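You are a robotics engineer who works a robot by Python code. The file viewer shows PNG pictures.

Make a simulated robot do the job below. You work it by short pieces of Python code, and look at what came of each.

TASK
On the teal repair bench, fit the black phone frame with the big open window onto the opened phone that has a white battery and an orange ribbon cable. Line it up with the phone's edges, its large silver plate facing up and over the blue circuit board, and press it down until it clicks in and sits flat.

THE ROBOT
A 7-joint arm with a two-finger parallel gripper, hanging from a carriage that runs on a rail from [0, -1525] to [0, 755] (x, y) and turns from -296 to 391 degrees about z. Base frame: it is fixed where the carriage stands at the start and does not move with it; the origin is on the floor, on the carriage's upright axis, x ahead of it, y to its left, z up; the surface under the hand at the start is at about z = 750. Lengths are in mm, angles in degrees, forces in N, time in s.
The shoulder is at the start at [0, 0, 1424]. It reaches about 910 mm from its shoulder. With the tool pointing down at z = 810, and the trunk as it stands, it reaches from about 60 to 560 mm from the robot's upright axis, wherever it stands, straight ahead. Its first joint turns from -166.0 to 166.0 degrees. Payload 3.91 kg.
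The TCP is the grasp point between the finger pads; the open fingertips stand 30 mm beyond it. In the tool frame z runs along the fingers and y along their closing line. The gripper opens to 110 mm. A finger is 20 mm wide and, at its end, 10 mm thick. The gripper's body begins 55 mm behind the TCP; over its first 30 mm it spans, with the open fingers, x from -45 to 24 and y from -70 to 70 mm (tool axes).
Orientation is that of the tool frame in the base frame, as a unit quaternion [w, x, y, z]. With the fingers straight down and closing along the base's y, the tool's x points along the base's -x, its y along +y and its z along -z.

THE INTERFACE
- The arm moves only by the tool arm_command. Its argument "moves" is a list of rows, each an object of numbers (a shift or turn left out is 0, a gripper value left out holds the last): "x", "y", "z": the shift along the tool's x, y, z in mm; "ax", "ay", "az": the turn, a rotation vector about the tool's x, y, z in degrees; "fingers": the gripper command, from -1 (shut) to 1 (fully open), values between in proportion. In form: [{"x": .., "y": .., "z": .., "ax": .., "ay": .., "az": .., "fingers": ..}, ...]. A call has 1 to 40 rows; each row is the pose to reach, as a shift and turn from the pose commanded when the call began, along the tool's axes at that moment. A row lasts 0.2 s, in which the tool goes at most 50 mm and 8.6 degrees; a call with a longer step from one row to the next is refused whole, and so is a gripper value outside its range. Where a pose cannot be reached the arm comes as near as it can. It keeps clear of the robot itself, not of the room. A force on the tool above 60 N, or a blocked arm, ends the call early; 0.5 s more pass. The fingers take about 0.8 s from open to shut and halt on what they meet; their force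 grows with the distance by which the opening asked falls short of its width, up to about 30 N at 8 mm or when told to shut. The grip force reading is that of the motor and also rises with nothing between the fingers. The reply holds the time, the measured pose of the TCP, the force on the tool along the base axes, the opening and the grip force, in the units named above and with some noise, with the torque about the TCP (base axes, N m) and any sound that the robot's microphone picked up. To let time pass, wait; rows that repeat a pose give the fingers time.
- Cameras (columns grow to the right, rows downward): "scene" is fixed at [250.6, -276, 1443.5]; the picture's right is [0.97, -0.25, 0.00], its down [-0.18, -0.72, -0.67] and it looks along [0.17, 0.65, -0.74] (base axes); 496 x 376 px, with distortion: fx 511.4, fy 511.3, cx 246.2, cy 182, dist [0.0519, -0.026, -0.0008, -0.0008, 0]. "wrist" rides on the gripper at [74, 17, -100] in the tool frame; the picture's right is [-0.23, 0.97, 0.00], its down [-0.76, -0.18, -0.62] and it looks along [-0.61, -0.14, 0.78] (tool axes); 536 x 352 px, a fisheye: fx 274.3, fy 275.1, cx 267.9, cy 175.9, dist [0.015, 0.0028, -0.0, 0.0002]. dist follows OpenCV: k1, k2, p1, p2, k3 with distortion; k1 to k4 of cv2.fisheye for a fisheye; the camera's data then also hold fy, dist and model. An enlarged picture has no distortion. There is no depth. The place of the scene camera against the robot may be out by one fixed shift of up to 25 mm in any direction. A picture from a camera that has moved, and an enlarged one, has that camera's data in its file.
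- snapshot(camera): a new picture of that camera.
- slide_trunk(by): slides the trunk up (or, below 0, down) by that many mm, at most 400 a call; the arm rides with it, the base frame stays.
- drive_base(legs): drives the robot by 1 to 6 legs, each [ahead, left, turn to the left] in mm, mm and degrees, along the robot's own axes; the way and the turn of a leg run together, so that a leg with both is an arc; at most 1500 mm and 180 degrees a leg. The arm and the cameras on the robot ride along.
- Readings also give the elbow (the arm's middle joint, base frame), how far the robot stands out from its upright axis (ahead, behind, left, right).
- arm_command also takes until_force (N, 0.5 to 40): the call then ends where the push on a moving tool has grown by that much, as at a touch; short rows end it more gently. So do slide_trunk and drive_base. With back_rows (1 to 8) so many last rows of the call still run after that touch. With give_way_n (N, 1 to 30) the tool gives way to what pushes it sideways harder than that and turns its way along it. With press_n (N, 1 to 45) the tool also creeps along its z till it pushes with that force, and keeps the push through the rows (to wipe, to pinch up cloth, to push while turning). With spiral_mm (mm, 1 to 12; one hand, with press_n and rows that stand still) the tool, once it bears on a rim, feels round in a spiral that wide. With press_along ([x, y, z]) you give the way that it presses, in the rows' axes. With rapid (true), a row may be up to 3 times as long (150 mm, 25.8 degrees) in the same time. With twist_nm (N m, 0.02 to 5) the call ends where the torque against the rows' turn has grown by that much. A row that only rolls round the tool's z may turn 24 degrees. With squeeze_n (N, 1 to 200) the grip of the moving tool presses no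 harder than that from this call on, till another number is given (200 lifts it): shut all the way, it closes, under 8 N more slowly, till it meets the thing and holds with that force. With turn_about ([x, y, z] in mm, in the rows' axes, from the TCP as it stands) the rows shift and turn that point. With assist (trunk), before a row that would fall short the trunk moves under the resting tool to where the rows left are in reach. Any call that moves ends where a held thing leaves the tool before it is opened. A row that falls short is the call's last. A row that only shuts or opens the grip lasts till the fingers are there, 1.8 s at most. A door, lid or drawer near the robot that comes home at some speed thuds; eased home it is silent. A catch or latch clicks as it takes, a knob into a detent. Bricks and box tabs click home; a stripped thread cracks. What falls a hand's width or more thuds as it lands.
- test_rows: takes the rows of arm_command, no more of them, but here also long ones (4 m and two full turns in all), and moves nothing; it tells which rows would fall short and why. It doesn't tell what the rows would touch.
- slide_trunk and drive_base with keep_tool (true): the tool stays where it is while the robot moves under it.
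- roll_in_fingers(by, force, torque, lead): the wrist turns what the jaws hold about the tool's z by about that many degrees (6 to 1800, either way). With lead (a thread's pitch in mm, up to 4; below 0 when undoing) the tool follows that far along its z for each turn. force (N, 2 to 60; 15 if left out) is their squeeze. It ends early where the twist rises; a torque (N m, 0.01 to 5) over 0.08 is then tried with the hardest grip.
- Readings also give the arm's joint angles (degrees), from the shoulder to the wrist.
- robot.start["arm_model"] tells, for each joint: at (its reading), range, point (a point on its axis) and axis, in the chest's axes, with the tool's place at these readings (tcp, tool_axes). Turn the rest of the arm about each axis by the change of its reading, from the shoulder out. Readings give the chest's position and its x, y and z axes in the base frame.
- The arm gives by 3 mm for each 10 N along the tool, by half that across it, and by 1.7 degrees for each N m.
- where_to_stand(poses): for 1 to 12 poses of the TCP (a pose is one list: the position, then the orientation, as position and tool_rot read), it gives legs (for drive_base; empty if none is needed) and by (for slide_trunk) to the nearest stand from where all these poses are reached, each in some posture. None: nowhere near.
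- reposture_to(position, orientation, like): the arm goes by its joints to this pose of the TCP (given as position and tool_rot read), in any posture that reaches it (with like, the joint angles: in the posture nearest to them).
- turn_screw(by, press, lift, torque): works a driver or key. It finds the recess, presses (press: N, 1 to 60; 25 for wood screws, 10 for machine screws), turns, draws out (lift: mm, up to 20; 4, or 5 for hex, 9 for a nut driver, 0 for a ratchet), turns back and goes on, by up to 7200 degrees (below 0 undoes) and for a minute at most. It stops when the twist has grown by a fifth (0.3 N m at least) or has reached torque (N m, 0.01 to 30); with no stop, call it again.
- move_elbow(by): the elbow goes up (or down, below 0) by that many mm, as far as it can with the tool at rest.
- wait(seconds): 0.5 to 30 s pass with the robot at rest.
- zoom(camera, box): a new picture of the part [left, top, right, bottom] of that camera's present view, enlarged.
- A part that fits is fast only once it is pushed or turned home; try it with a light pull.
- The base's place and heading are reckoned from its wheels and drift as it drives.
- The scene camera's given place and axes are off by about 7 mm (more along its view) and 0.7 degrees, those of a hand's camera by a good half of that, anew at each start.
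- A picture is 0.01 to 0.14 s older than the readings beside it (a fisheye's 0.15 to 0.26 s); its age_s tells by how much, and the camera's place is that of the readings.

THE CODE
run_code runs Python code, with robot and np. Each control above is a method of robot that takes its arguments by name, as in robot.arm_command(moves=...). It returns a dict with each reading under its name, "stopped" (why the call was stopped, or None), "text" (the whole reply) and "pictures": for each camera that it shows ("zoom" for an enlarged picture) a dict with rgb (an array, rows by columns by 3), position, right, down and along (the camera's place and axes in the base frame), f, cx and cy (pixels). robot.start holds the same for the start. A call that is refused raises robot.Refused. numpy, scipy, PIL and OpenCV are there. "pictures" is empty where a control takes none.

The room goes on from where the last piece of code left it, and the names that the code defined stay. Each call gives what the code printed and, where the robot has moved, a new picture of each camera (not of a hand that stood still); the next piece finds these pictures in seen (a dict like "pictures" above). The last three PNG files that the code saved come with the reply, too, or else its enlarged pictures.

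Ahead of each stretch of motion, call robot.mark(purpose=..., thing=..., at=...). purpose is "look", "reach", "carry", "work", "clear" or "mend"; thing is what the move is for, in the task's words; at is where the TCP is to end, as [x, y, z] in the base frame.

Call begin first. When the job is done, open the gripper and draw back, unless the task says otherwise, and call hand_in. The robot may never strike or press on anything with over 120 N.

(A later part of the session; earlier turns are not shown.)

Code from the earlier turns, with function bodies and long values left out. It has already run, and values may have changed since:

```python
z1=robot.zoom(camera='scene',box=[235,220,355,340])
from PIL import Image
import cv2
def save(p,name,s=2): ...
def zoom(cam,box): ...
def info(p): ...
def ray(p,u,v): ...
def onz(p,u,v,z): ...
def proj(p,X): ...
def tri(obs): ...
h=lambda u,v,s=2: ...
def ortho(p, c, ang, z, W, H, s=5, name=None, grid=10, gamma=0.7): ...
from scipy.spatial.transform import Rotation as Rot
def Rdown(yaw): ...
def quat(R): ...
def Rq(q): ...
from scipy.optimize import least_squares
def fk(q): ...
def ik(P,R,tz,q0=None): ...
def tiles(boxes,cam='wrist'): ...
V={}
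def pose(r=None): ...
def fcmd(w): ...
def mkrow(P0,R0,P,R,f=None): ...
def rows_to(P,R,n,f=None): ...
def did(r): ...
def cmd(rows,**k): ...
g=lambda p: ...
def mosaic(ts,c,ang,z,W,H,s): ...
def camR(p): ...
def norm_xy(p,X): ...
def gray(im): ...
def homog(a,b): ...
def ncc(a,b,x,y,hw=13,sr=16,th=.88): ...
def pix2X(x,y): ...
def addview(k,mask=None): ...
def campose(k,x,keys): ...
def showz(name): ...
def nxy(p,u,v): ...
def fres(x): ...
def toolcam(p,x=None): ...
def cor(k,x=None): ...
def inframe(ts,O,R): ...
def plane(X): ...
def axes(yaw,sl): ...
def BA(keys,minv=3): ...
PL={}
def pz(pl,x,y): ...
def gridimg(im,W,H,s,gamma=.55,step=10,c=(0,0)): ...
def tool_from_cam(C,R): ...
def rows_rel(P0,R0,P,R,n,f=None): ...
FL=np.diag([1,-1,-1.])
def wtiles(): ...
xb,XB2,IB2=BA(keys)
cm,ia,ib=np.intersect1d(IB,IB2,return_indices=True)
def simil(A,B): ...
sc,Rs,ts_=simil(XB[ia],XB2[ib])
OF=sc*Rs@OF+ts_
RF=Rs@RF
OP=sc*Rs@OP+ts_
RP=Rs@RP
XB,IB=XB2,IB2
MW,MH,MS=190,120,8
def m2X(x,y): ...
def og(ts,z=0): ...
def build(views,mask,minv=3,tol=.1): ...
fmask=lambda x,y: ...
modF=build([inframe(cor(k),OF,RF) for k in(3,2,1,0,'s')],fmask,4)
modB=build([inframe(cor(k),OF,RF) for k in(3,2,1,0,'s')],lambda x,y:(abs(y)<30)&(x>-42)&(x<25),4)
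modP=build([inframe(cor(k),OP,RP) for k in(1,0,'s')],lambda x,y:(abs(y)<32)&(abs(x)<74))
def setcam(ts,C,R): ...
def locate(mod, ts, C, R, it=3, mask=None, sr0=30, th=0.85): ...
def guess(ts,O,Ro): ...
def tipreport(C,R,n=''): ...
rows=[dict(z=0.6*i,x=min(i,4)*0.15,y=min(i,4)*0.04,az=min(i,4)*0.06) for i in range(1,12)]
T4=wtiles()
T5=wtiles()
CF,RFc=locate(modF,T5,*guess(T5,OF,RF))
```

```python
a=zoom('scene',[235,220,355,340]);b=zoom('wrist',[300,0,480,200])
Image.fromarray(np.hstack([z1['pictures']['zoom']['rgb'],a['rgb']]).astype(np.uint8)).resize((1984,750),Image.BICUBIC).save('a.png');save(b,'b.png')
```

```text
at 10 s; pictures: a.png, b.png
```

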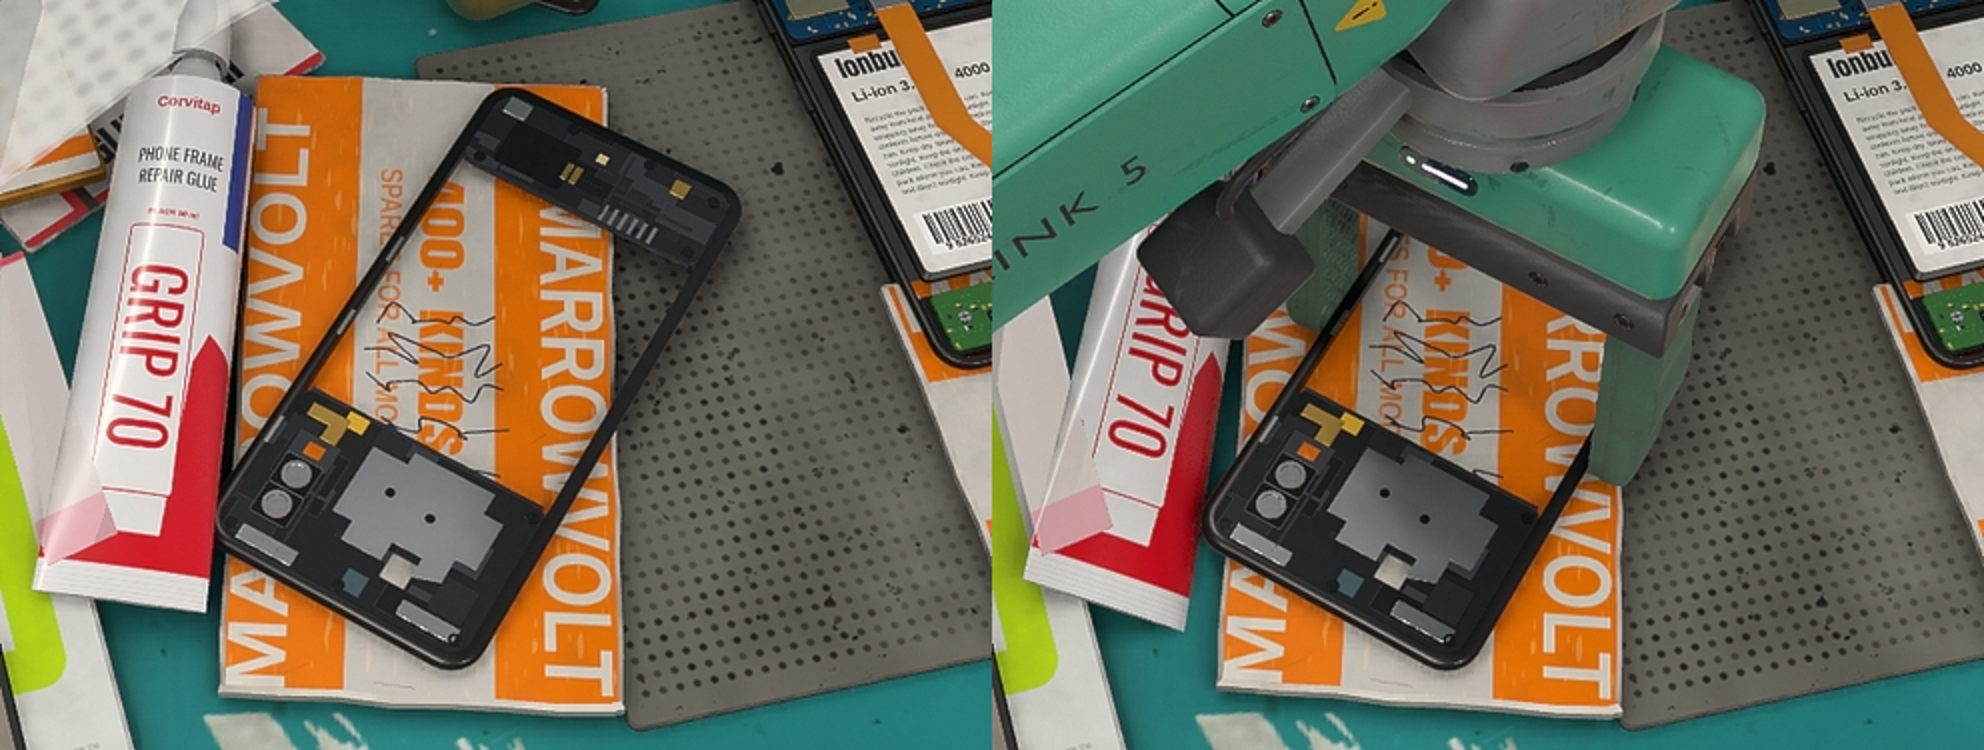

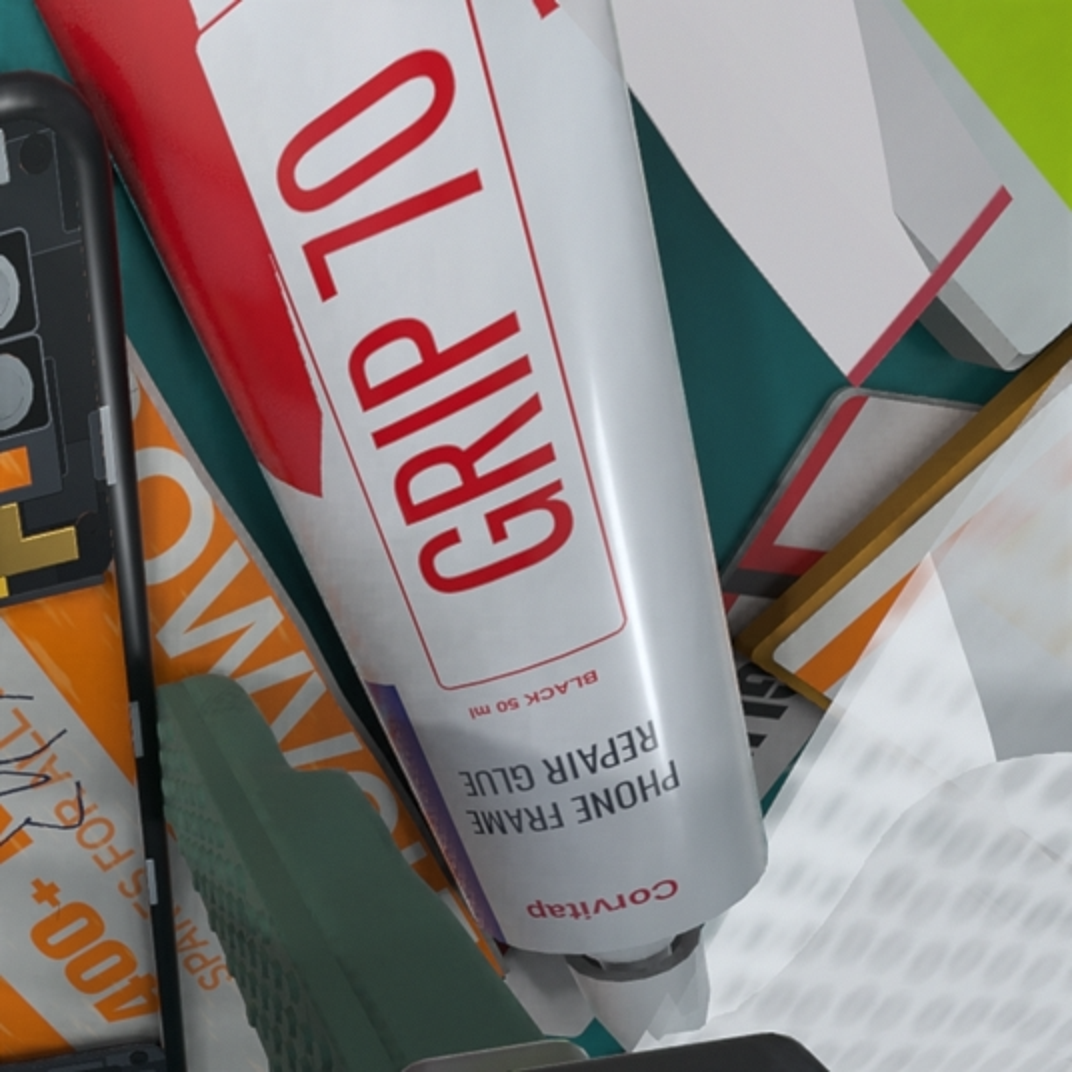

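```python
OT=np.array([335.,145,772]);RT=axes(68,(0,0))
views=[inframe(cor(k),OT,RT) for k in(2,1,0,'s')]
Image.fromarray(np.vstack([mosaic(v,(0,0),0,0,190,70,5)[0] for v in views])).save('a.png')
modT=build(views,lambda x,y:(abs(y)<16)&(abs(x)<70),3,.15)
# present camera in the base frame, from the mat
OM=np.array([470.,90,752]);RM=np.eye(3)
Cn,Rcn=guess(T5,np.zeros(3),np.eye(3))
TT=tiles([[x,y,x+100,y+100] for x in(310,380) for y in(0,60,110)])
Image.fromarray(mosaic(inframe(setcam(TT,Cn,Rcn),OT,RT),(0,0),0,0,190,70,5)[0]).save('b.png')
cs=cor('s');c0=cor(0)
print('tail right corner before',tri([(cs[0],*h(183,647)),(c0[0],*h(117,217))]))
```

```text
model pts 63 z [-4.61 -1.97  3.46  6.46  8.36]
tail right corner before (array([331.51544623,  71.06904194, 759.69687693]), [0.0052186704167900945, 0.005218670416836704])
at 10 s; pictures: a.png, b.png
```

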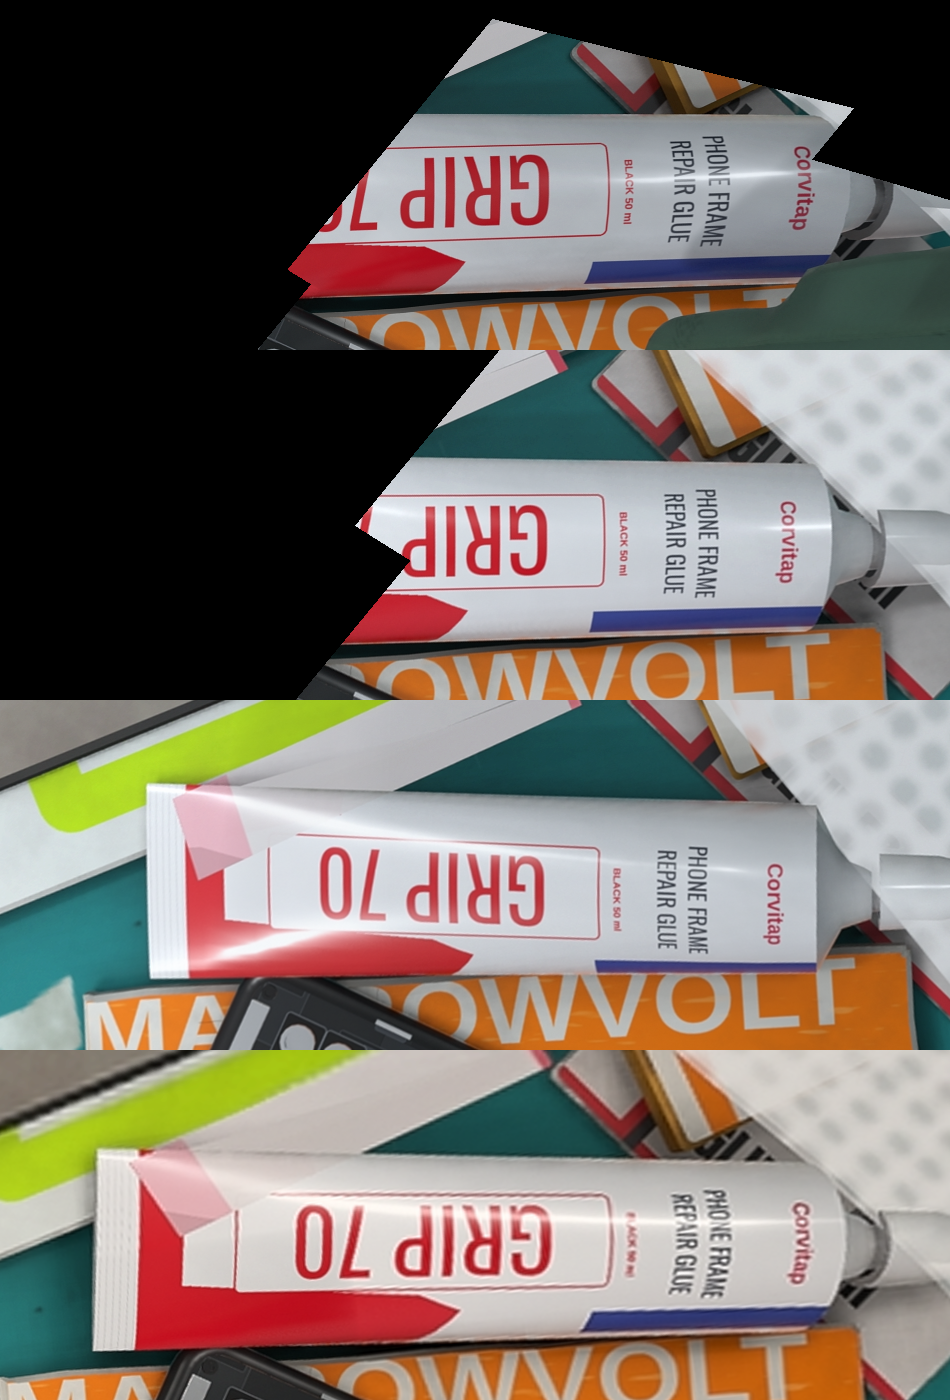

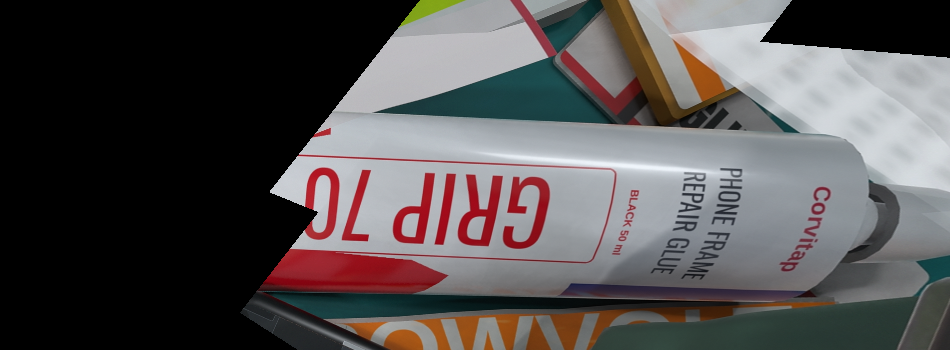

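```python
C_,R_=RT.T@(Cn-OT),RT.T@Rcn
C2,R2=locate(modT,TT,C_,R_,it=4,sr0=70,th=.7)
Rm=R_@R2.T;tm=C_-Rm@C2
print('tube turn',Rot.from_matrix(Rm).as_rotvec(degrees=True).round(1),'shift of axis middle',(Rm@[0,0,-9]+tm-[0,0,-9]).round(1))
pc=RT.T@(np.array([331.5,71.1,759.7])-OT);print('tail corner now',OT+RT@(Rm@pc+tm))
print('frame corner',OF+RF@[74.5,-34.5,-1.5], 'in tube axes',RT.T@(OF+RF@[74.5,-34.5,-1.5]-OT),'tail corner',pc,Rm@pc+tm)
c0t=cor(0);zs=cor('s')[2]
def a2X(k,px,py,row):return OT+RT@[(px+.5)/5-95,35-(py-350*row+.5)/5,0]
def tri2(rs):
    Ms=[np.eye(3)-np.outer(X-C,X-C)/((X-C)@(X-C)) for C,X in rs];return np.linalg.solve(sum(Ms),sum(m@r_[0] for m,r_ in zip(Ms,rs)))
print('tail left corner before',tri2([(c0t[0]['position'],a2X(0,147,784,2)),(zs['position'],a2X('s',98,1149,3))]))
```

```text
located with 29 pts, med 0.035
tube turn [19.9 -1.6 -1.6] shift of axis middle [ 0.  -1.1  0.6]
tail corner now [327.95219229  72.14078009 750.6573446 ]
frame corner [337.66391693  93.23298629 756.64624188] in tube axes [-46.99961847 -21.86220543 -15.35375812] tail corner [-69.83000993 -24.43828376 -12.3       ] [-70.19404759 -20.75893065 -21.3426554 ]
tail left corner before [293.68019797  86.42104028 761.29030515]
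at 10 s; pictures: none, as the robot has not moved
```

```python
PtF,RtF=tool_from_cam(CF,RFc)   # tool in the frame's axes
P0,R0=tool_from_cam(Cn,Rcn);Pm,Rm_=pose();P0=(P0+Pm)/2;print(P0)
P1=OP+RP@(PtF+[0,0,36]);R1=RP@RtF;print(P1)
def trap(n,a):
    v=np.ones(n);ramp=np.sin(np.pi/2*(np.arange(a)+.7)/(a+.4))**2;v[:a]=ramp;v[-a:]=ramp[::-1];return np.cumsum(v)/v.sum()
N=25
sr=np.r_[np.zeros(4),trap(21,4)];sxy=.5-.5*np.cos(np.pi*np.arange(1,N+1)/N)
up=.5-.5*np.cos(np.pi*np.clip(np.arange(1,N+1)/7,0,1));dn=.5-.5*np.cos(np.pi*np.clip((np.arange(1,N+1)-17)/8,0,1))
rv=Rot.from_matrix(R0.T@R1).as_rotvec();rows=[]
for i in range(N):
    P=P0+sxy[i]*(P1-P0);P[2]=P0[2]+up[i]*(832-P0[2])+dn[i]*(P1[2]-832)
    rows.append(mkrow(P0,R0,P,R0@Rot.from_rotvec(rv*sr[i]).as_matrix()))
print(np.degrees(rv),np.degrees(np.linalg.norm(rv))*np.diff(sr).max())
t=robot.test_rows(moves=rows);print(t['text'])
if 'every row' in t['text']:
    robot.mark(purpose='carry',thing='black phone frame',at=[float(v) for v in (OP+RP@(PtF+[0,0,2])).round(1)])
    r=cmd(rows)
    T6=wtiles();V[6]=dict(r=r,t=T6)
    CF6,RF6=locate(modF,T6,CF,RFc);tipreport(CF6,RF6,'frame')
    CP6,RP6=guess(T6,OP,RP);tipreport(CP6,RP6,'phone guess')
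    CP6,RP6=locate(modP,T6,CP6,RP6,sr0=40,th=.8);tipreport(CP6,RP6,'phone')
    gridimg(mosaic(setcam(T6,CP6,RP6),(0,0),0,0,180,110,8)[0],180,110,8).save('a.png')
    save(zoom('scene',[205,205,355,340]),'b.png')
```

```text
[412.21762365 117.55946153 788.09978101]
[558.78516124 167.12963645 823.37607952]
[  2.43619053   1.36886746 133.66395098] 7.86430343794805
every row is in reach
time_s: 12.8
position: [452.3, 131.9, 831.6]
tool_rot: [0.013, -0.18, 0.984, -0.004]
contact_force: [0.4, 0.1, -0.4]
moment: [-0.02, 0.02, -0.02]
grip_width: 54.2
gripper_force: 0.2
joint angles: [-19.0, 15.3, 3.1, 95.3, -1.4, -109.2, -5.2]
elbow: [120.4, 40.0, 948.8]
joints allow a turn about the tool's z of: [230.0, -170.0]
trunk travel left (down, up): [-207.0, 373.0]
robot x, y, heading: [4.0, 0.5, 0.1]
stands out: [498.0, 94.0, 193.0, 94.0]
chest position: [-0.0, -0.9, 1285.0]
chest axes: [[1.0, 0.0, 0.0], [0.0, 1.0, 0.0], [0.0, 0.0, 1.0]]
stopped in row 9: the held thing left the tool; the commanded pose is now the measured one
  located with 3 pts, med 0.004
frame tip centre [ 1.37 -2.77 27.83] rot [  4.15 -22.81  -0.7 ]
phone guess tip centre [-32.14 105.89  41.91] rot [ -2.01   0.51 110.66]
  located with 166 pts, med 0.028
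phone tip centre [-32.1  105.43  41.13] rot [ -2.02   0.65 110.8 ]
at 15 s; pictures: scene, wrist, a.png, b.png
```

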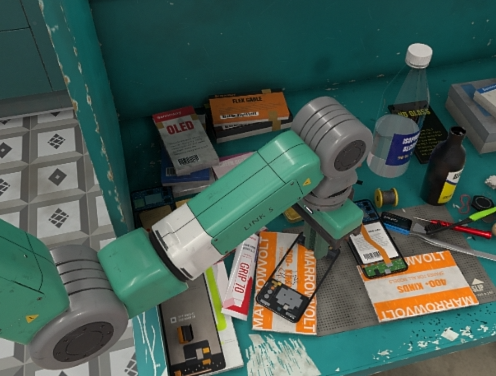

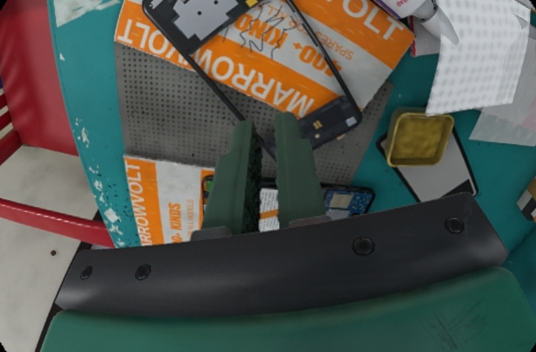

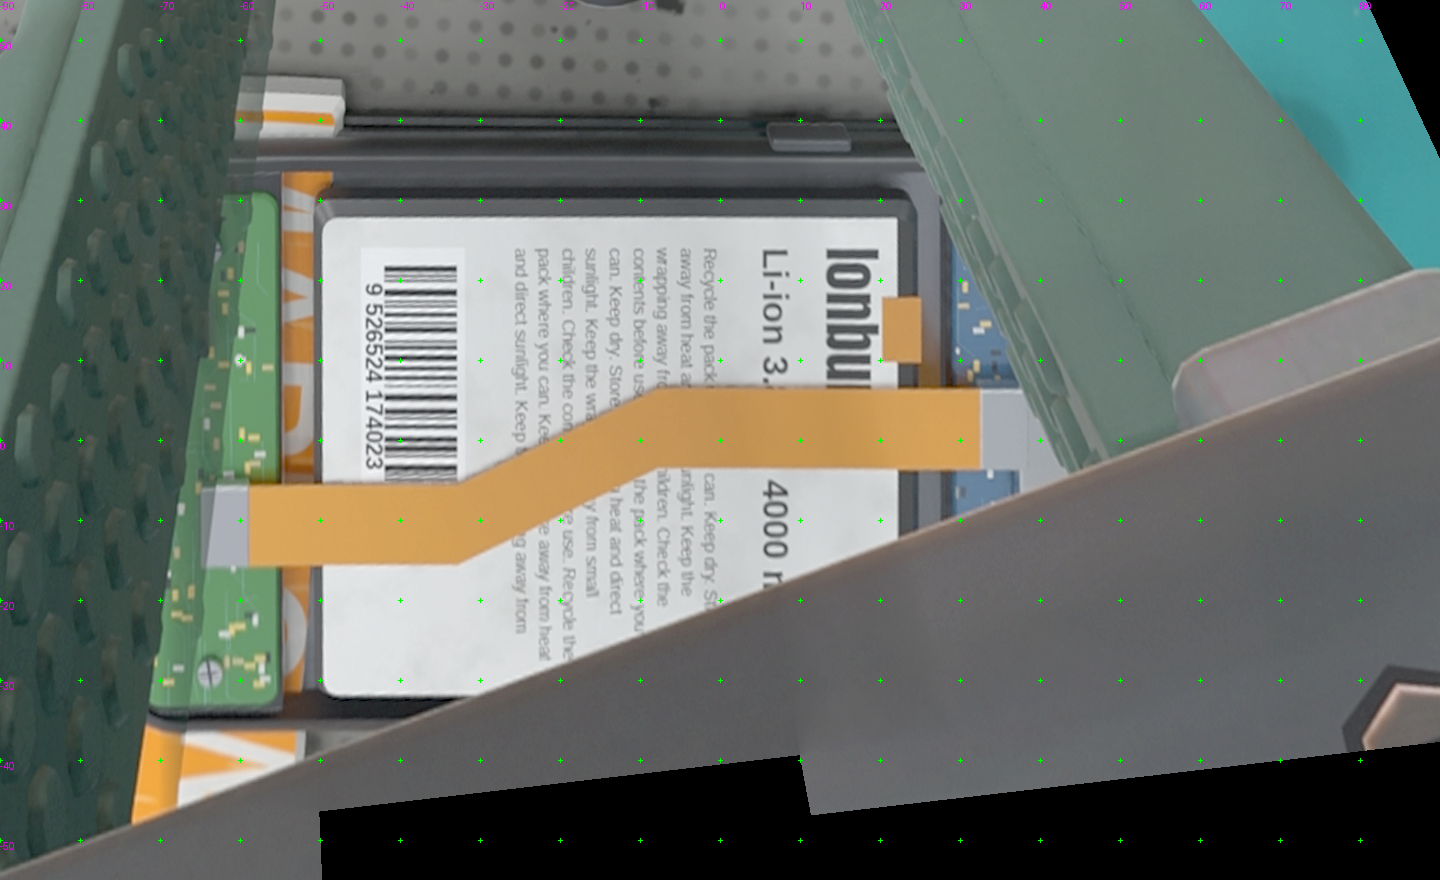

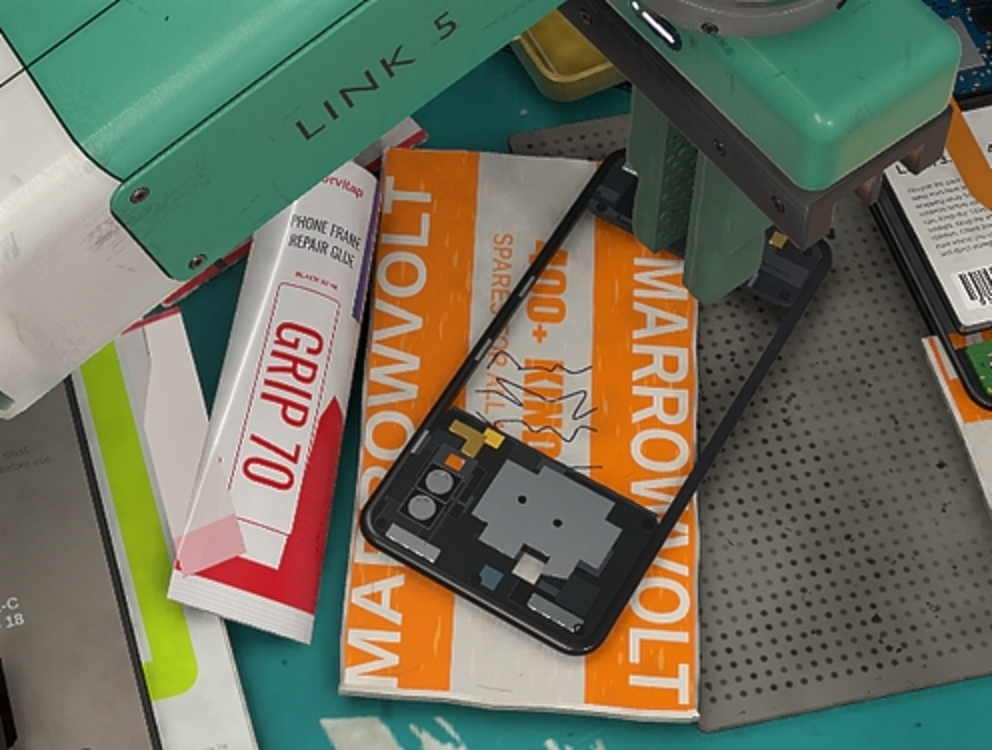

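```python
T7=tiles([[x,y,x+100,y+100] for x in(110,190,270,350) for y in(0,70)])
def objpose(ts,Cm,Rm):  # object pose in base, from the camera's pose in the model's axes
    Cw,Rw=CW;R=Rw@Rm.T;return Cw-R@Cm,R
def yaw(R):return np.degrees(np.arctan2(R[1,0],R[0,0]))%360
CW=(OP+RP@CP6,RP@RP6)
def gs(O,R):return R.T@(CW[0]-O),R.T@CW[1]
gridimg(mosaic(setcam(T7,*gs(OF,RF)),(0,0),0,0,200,130,7)[0],200,130,7).save('a.png')
def edge(ts,axis,pos,rng,half=2.2,sgn=1):
    # outer silhouette along x (axis=1: y edge) or along y (axis=0: x edge)
    c=((rng[0]+rng[1])/2,pos) if axis==1 else (pos,(rng[0]+rng[1])/2);L=rng[1]-rng[0]
    W,H=(L,2*half) if axis==1 else (2*half,L)
    im,X,ok=mosaic(ts,c,0,0,W,H,25)
    if not ok.all():return None
    pr=im.astype(float).mean(2).mean(1 if axis==1 else 0);co=X[:,0,1] if axis==1 else X[0,:,0]
    return co,pr
for k in(0,1,2,3,'s'):
    ts=inframe(cor(k),OF,RF);C=ts[0]['position'];out=[]
    for ax,pos,rng in((1,36.8,(35,60)),(1,-36.8,(-45,-15)),(0,77,(8,25)),(0,-77,(-25,-12))):
        e=edge(ts,ax,pos,rng)
        if e is None:out.append(None);continue
        co,pr=e;d=np.gradient(pr,co)*np.sign(pos);i=d.argmax();w=np.clip(d-.4*d[i],0,None)*(abs(co-co[i])<.7)
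        out.append((round(float((C[ax]-pos)/C[2]*np.sign(pos)),2),round(float((w*co).sum()/w.sum()),2)))
    print(k,out)
Image.fromarray(np.hstack([a['rgb'],zoom('scene',[235,220,355,340])['rgb']]).astype(np.uint8)).resize((1984,750),Image.BICUBIC).save('b.png')
```

```text
0 [(-0.6, 36.39), (0.37, -37.3), (-0.21, 77.01), (-0.28, -77.41)]
1 [(-0.16, 36.89), (-0.08, -36.74), None, (-0.45, -77.24)]
2 [(-0.31, 36.75), (-0.14, -36.65), None, (-0.85, -77.03)]
3 [(-0.42, 36.63), (-0.16, -36.53), (-0.04, 77.29), (-1.17, -76.96)]
s [(0.19, 37.37), (-0.3, -36.46), (0.44, 78.03), (-0.66, -77.05)]
at 15 s; pictures: a.png, b.png
```

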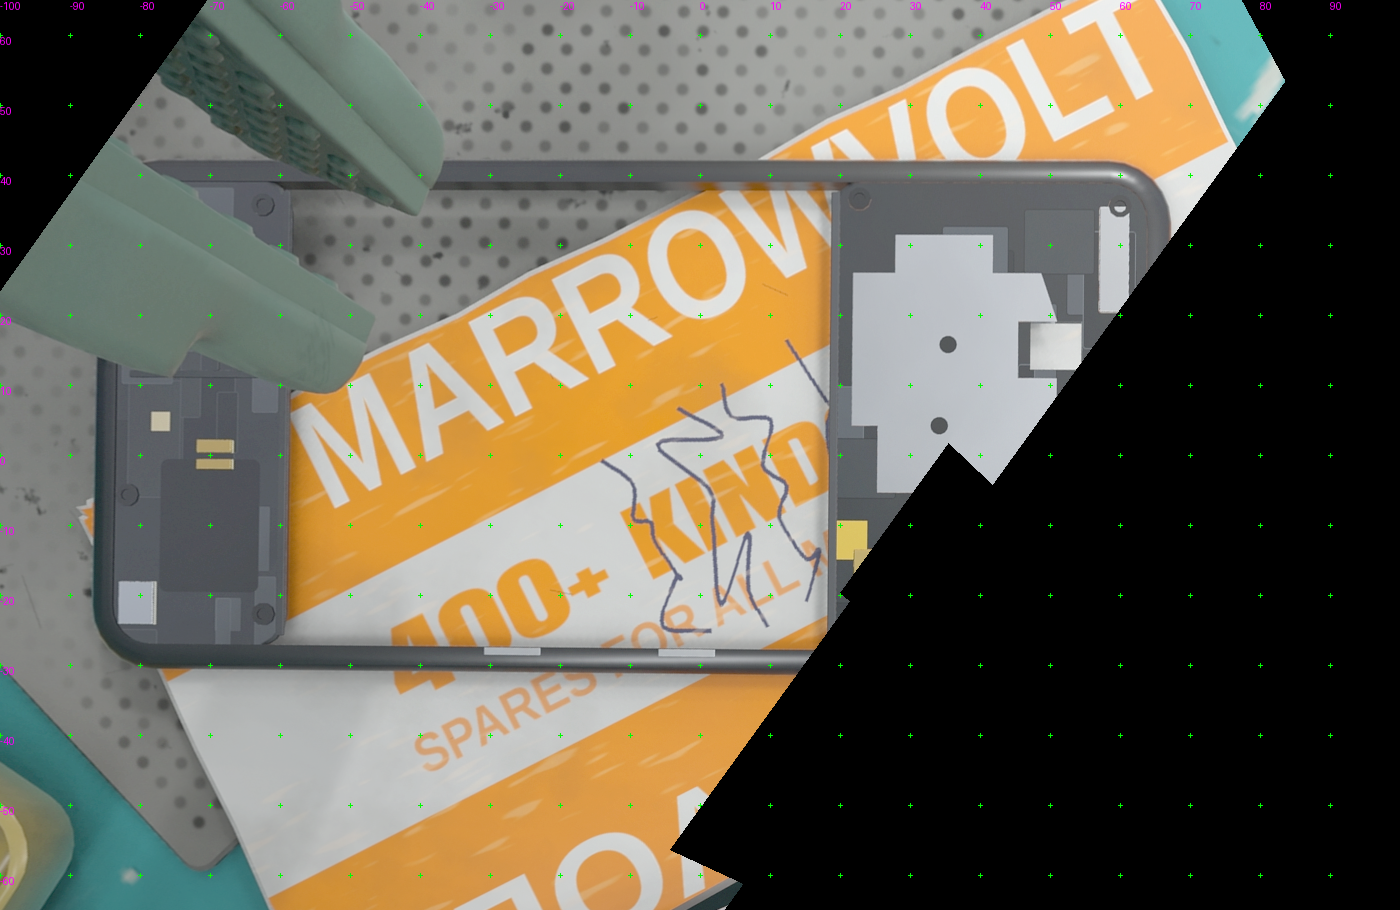

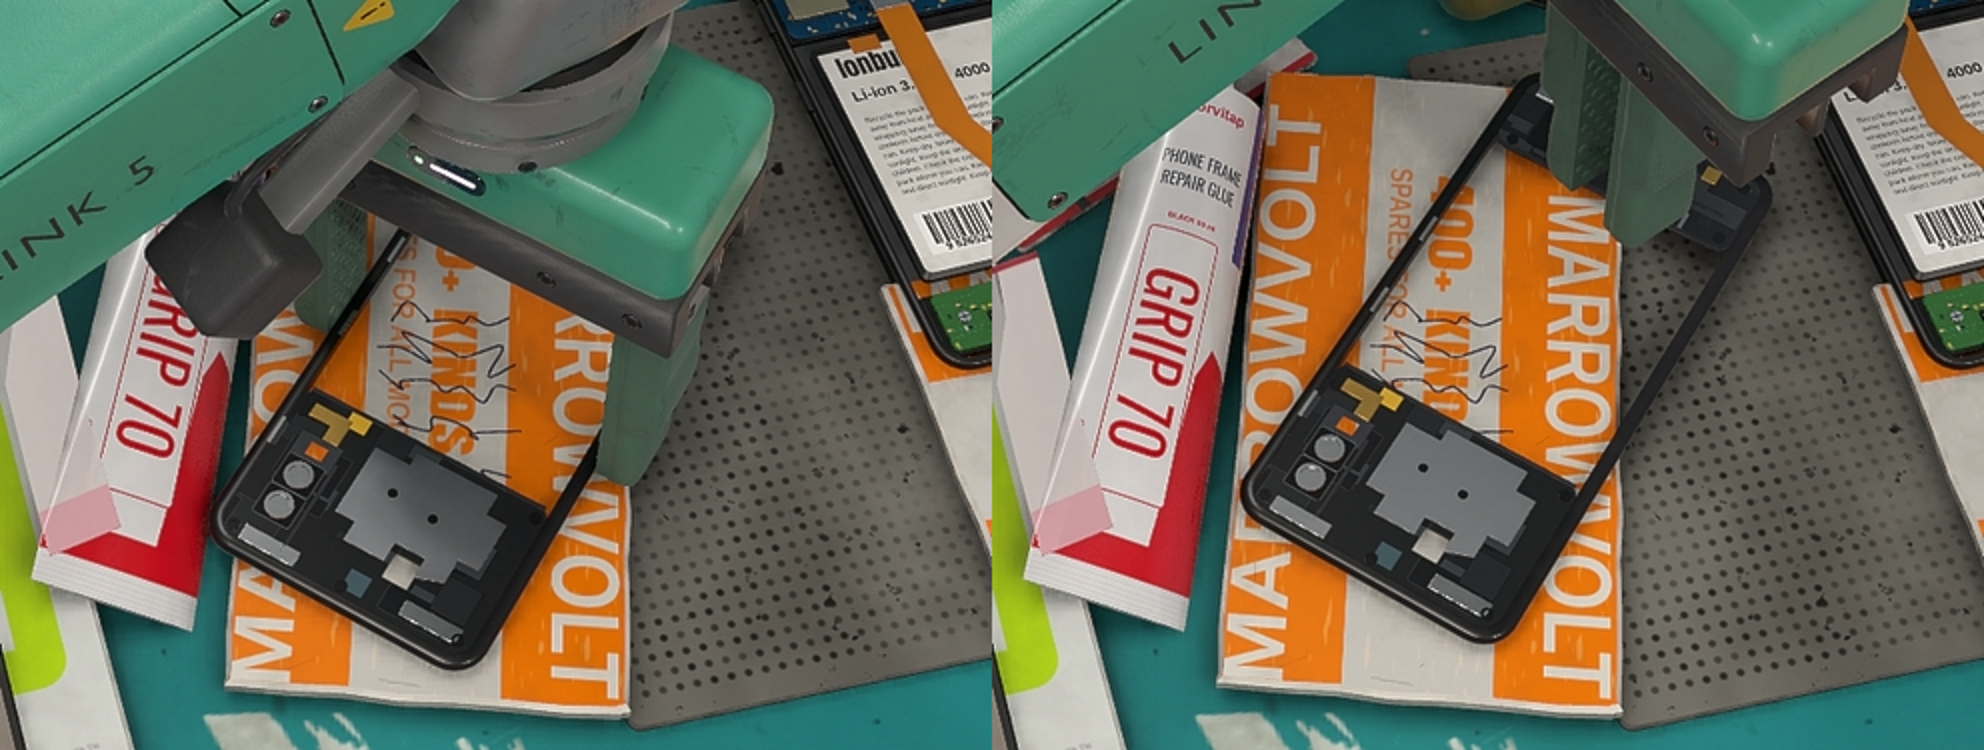

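```python
OF2=OF+RF@[-10.2,5.7,0];C7,R7=locate(modF,T7,*gs(OF2,RF));OF2,RF2=objpose(T7,C7,R7);print(OF2,yaw(RF2),RF2[:,2],RF[:,2])
RF2=axes(yaw(RF2),(-RF[0,2]/RF[2,2],-RF[1,2]/RF[2,2]))
P0,R0=tool_from_cam(*CW);Rg=RF2@FL;Pg=OF2+RF2@[4,0.15,30+2.0]
rv=Rot.from_matrix(R0.T@Rg).as_rotvec();rows=[];N=8
for i in range(1,N+1):
    s1=.5-.5*np.cos(np.pi*min(1,i/6.5));s2=.5-.5*np.cos(np.pi*np.clip((i-1.5)/6.5,0,1))
    P=P0+s1*(Pg-P0);P[2]=P0[2]+s2*(Pg[2]-P0[2]);rows.append(mkrow(P0,R0,P,R0@Rot.from_rotvec(rv*s1).as_matrix(),fcmd(79)))
robot.mark(purpose='mend',thing='black phone frame',at=[float(v) for v in (OF2+RF2@[4,0,27.1]).round(1)])
r=cmd(rows,squeeze_n=200)
T8=wtiles();C8,R8=locate(modF,T8,*guess(T8,OF2,RF2));Pt,Rt=tipreport(C8,R8,'frame')
gridimg(mosaic(setcam(T8,C8,R8),(0,0),0,0,180,110,8)[0],180,110,8).save('a.png')
```

```text
located with 42 pts, med 0.016
[426.75051434 122.44258626 760.35004622] 222.98167735878604 [-0.0030854   0.00002969  0.99999524] [-0.0244342  -0.00532296  0.99968727]
time_s: 16.6
position: [422.3, 119.1, 791.0]
tool_rot: [0.013, -0.365, 0.931, 0.0]
contact_force: [0.4, -0.4, -0.3]
moment: [0.02, -0.03, 0.01]
grip_width: 79.1
gripper_force: 0.0
joint angles: [-16.4, 8.8, 0.8, 97.0, -0.1, -104.4, -27.3]
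elbow: [90.5, 26.6, 938.1]
joints allow a turn about the tool's z of: [200.0, -150.0]
trunk travel left (down, up): [-207.0, 373.0]
robot x, y, heading: [4.0, 0.5, 0.1]
stands out: [477.0, 94.0, 176.0, 94.0]
chest position: [-0.0, -0.9, 1285.0]
chest axes: [[1.0, 0.0, 0.0], [0.0, 1.0, 0.0], [0.0, 0.0, 1.0]]
  located with 89 pts, med 0.019
frame tip centre [4.76 0.05 2.89] rot [ 0.37  1.14 -0.06]
at 17 s; pictures: scene, wrist, a.png
```

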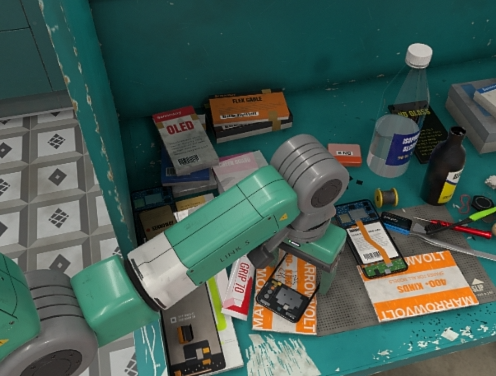

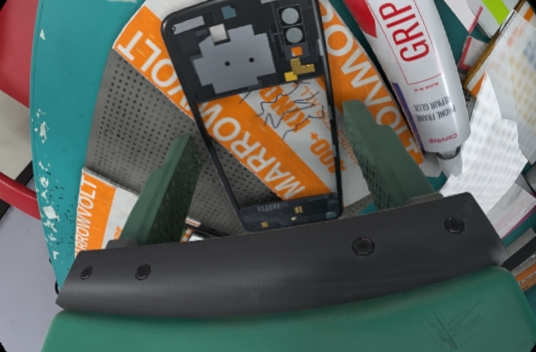

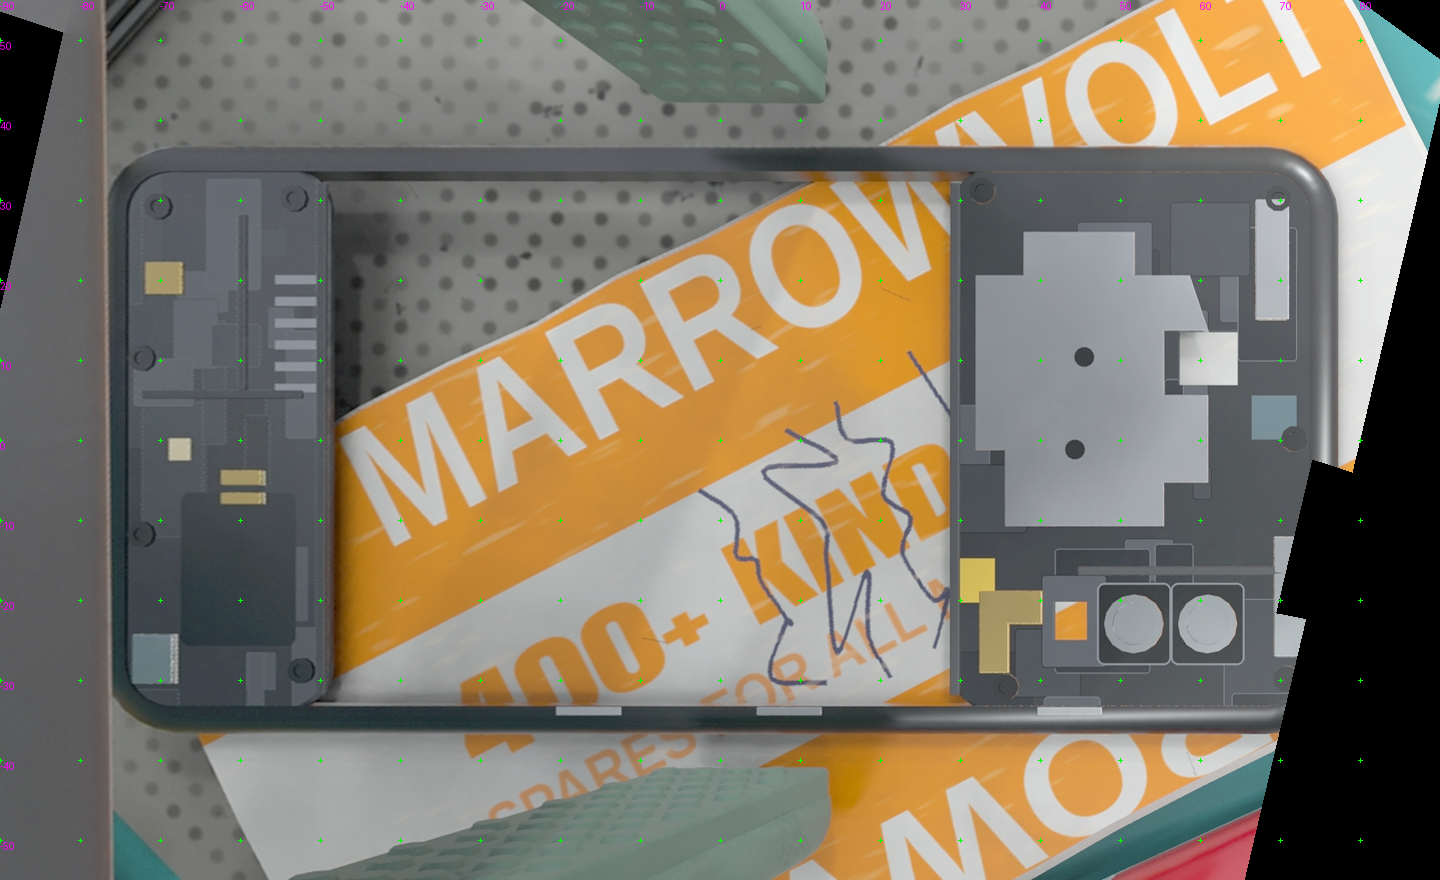

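```python
CB5,RB5=locate(modB,T5,*guess(T5,OF,RF))
CW=guess(T5,np.zeros(3),np.eye(3));OB,RB=objpose(T5,CB5,RB5);print('bag at first grip',OB,RB[:,2])
CW=guess(T8,np.zeros(3),np.eye(3))
CB8,RB8=locate(modB,T8,*gs(OB,RB));tipreport(CB8,RB8,'bag');OB8,RB8w=objpose(T8,CB8,RB8);print('bag now',OB8,RB8w[:,2])
O8,R8w=objpose(T8,C8,R8);print('frame now',O8,R8w[:,2])
Pw,Rw=tool_from_cam(*CW);print('tool vs tilted plane',Rot.from_matrix(RF2.T@Rw@FL).as_rotvec(degrees=True),Rot.from_matrix(RF2.T@pose()[1]@FL).as_rotvec(degrees=True))
```

```text
located with 152 pts, med 0.02
bag at first grip [417.88527166 118.79794182 760.89218331] [-0.02096865  0.000784    0.99977983]
  located with 128 pts, med 0.022
bag tip centre [-4.13  2.77  2.97] rot [0.28 1.14 0.72]
bag now [418.73289326 118.79552221 758.98039364] [-0.00372661 -0.00025367  0.99999302]
frame now [427.10557708 122.77302631 759.09377586] [-0.00265643 -0.0013098   0.99999561]
tool vs tilted plane [-0.30568049  0.0675209  -0.24842561] [-0.18388893  0.15273141 -0.1612836 ]
at 17 s; pictures: none, as the robot has not moved
```

```python
zs_=[1.5,3,4.3,5.2,5.8,6.4,7,7.6,8.2,8.8,9.4]
rows=[dict(z=z,x=-min(i+1,3)/3*0.8,ax=min(i+1,3)/3*0.25,ay=min(i+1,3)/3*0.45) for i,z in enumerate(zs_)]
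r=cmd(rows,until_force=2.5)
T9=wtiles();C9,R9=locate(modF,T9,*guess(T9,OF2,RF2));Pt,Rt=tipreport(C9,R9,'frame')
CB9,RB9=locate(modB,T9,*guess(T9,OB,RB));tipreport(CB9,RB9,'bag');
```

```text
time_s: 18.6
position: [422.9, 119.3, 786.3]
tool_rot: [0.01, -0.365, 0.931, -0.005]
contact_force: [1.0, -0.6, 0.5]
moment: [-0.02, 0.02, -0.02]
grip_width: 79.1
gripper_force: 0.1
joint angles: [-16.6, 9.0, 0.6, 96.1, -0.5, -103.9, -27.0]
elbow: [89.2, 24.1, 939.1]
joints allow a turn about the tool's z of: [200.0, -150.0]
trunk travel left (down, up): [-207.0, 373.0]
robot x, y, heading: [4.0, 0.5, 0.1]
stands out: [477.0, 94.0, 178.0, 94.0]
chest position: [-0.0, -0.9, 1285.0]
chest axes: [[1.0, 0.0, 0.0], [0.0, 1.0, 0.0], [0.0, 0.0, 1.0]]
stopped in row 7: the force on the tool changed by as much as was asked; the commanded pose now lies on the row's line, as far along as the tool got
  located with 81 pts, med 0.021
frame tip centre [ 3.75  0.01 -2.81] rot [ 0.03 -0.05  0.03]
  located with 130 pts, med 0.021
bag tip centre [-5.15  2.7  -2.84] rot [-0.08 -0.01  0.81]
at 19 s; pictures: scene, wrist, 163_zoom.png, 164_zoom.png, 165_zoom.png
```

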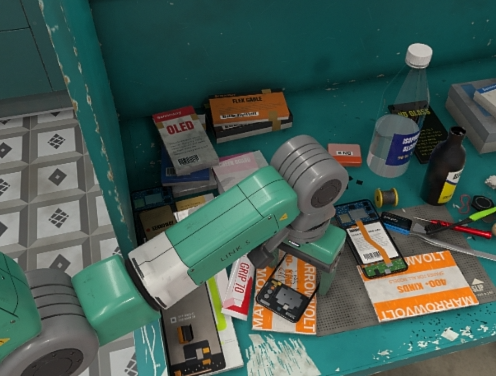

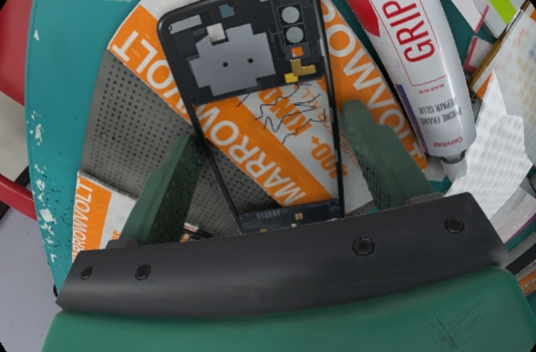

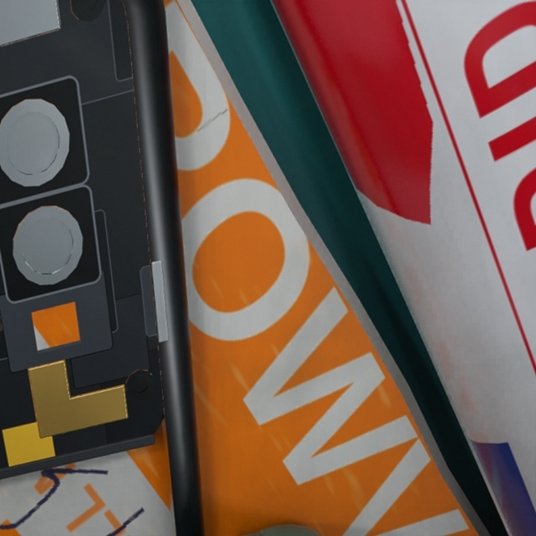

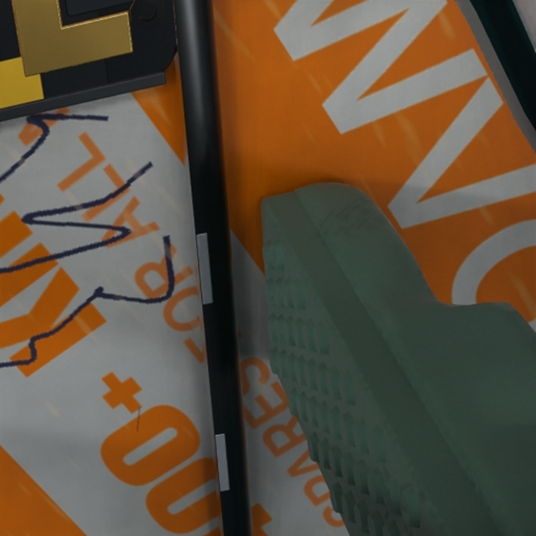

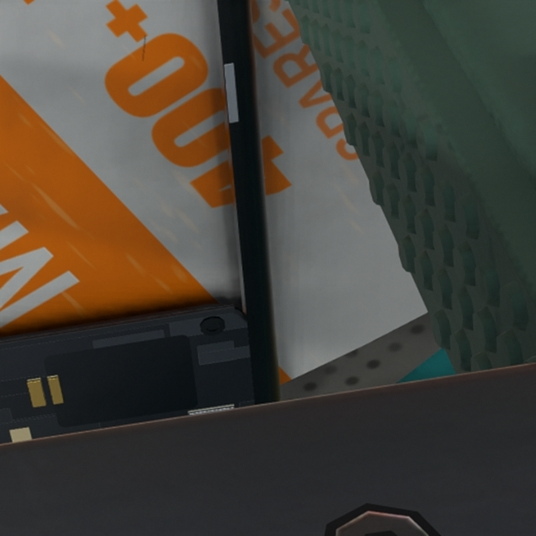

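```python
r=cmd([dict(z=0.9),dict(z=0.9,fingers=fcmd(71.3)),dict(z=0.9,fingers=fcmd(71.3))])
T10=wtiles();C10,R10=locate(modF,T10,C9,R9);Pt,Rt=tipreport(C10,R10,'frame')
if r['gripper_force']>4:
    r=cmd([dict(z=-2),dict(z=-5),dict(z=-7)])
    T11=wtiles();C11,R11=locate(modF,T11,C10,R10,sr0=40);Pt,Rt=tipreport(C11,R11,'frame')
    tipreport(*locate(modB,T11,*guess(T11,OB,RB),sr0=45),'bag');
    save(zoom('scene',[245,215,355,335]),'b.png')
```

```text
time_s: 19.4
position: [422.8, 119.6, 786.2]
tool_rot: [0.008, -0.366, 0.931, -0.003]
contact_force: [-0.3, 0.5, 1.9]
mean force: [-0.48, -0.01, 2.65]
moment: [0.04, 0.09, -0.03]
grip_width: 73.5
gripper_force: 6.5
joint angles: [-16.6, 9.1, 0.6, 96.0, -0.4, -104.0, -27.0]
elbow: [89.2, 24.1, 939.1]
joints allow a turn about the tool's z of: [200.0, -150.0]
trunk travel left (down, up): [-207.0, 373.0]
robot x, y, heading: [4.0, 0.5, 0.1]
stands out: [477.0, 94.0, 178.0, 94.0]
chest position: [-0.0, -0.8, 1285.0]
chest axes: [[1.0, 0.0, 0.0], [0.0, 1.0, 0.0001], [0.0, -0.0001, 1.0]]
  located with 80 pts, med 0.02
frame tip centre [ 3.67  0.22 -3.01] rot [0.5  0.09 0.2 ]
time_s: 20.5
position: [423.1, 120.1, 793.4]
tool_rot: [0.01, -0.365, 0.931, -0.004]
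contact_force: [0.1, -0.9, -0.6]
moment: [0.02, -0.01, 0.01]
grip_width: 73.5
gripper_force: 6.6
joint angles: [-16.5, 9.2, 0.6, 96.9, -0.5, -104.9, -27.1]
elbow: [89.0, 24.1, 939.8]
joints allow a turn about the tool's z of: [200.0, -150.0]
trunk travel left (down, up): [-207.0, 373.0]
robot x, y, heading: [4.0, 0.5, 0.1]
stands out: [477.0, 94.0, 177.0, 94.0]
chest position: [-0.1, -0.9, 1285.0]
chest axes: [[1.0, 0.0, -0.0001], [0.0, 1.0, 0.0], [0.0001, 0.0, 1.0]]
  located with 80 pts, med 0.019
frame tip centre [ 3.67  0.2  -3.01] rot [0.48 0.1  0.2 ]
  located with 127 pts, med 0.024
bag tip centre [-5.53  1.93  3.15] rot [0.55 0.76 0.88]
at 20 s; pictures: scene, wrist, b.png
```

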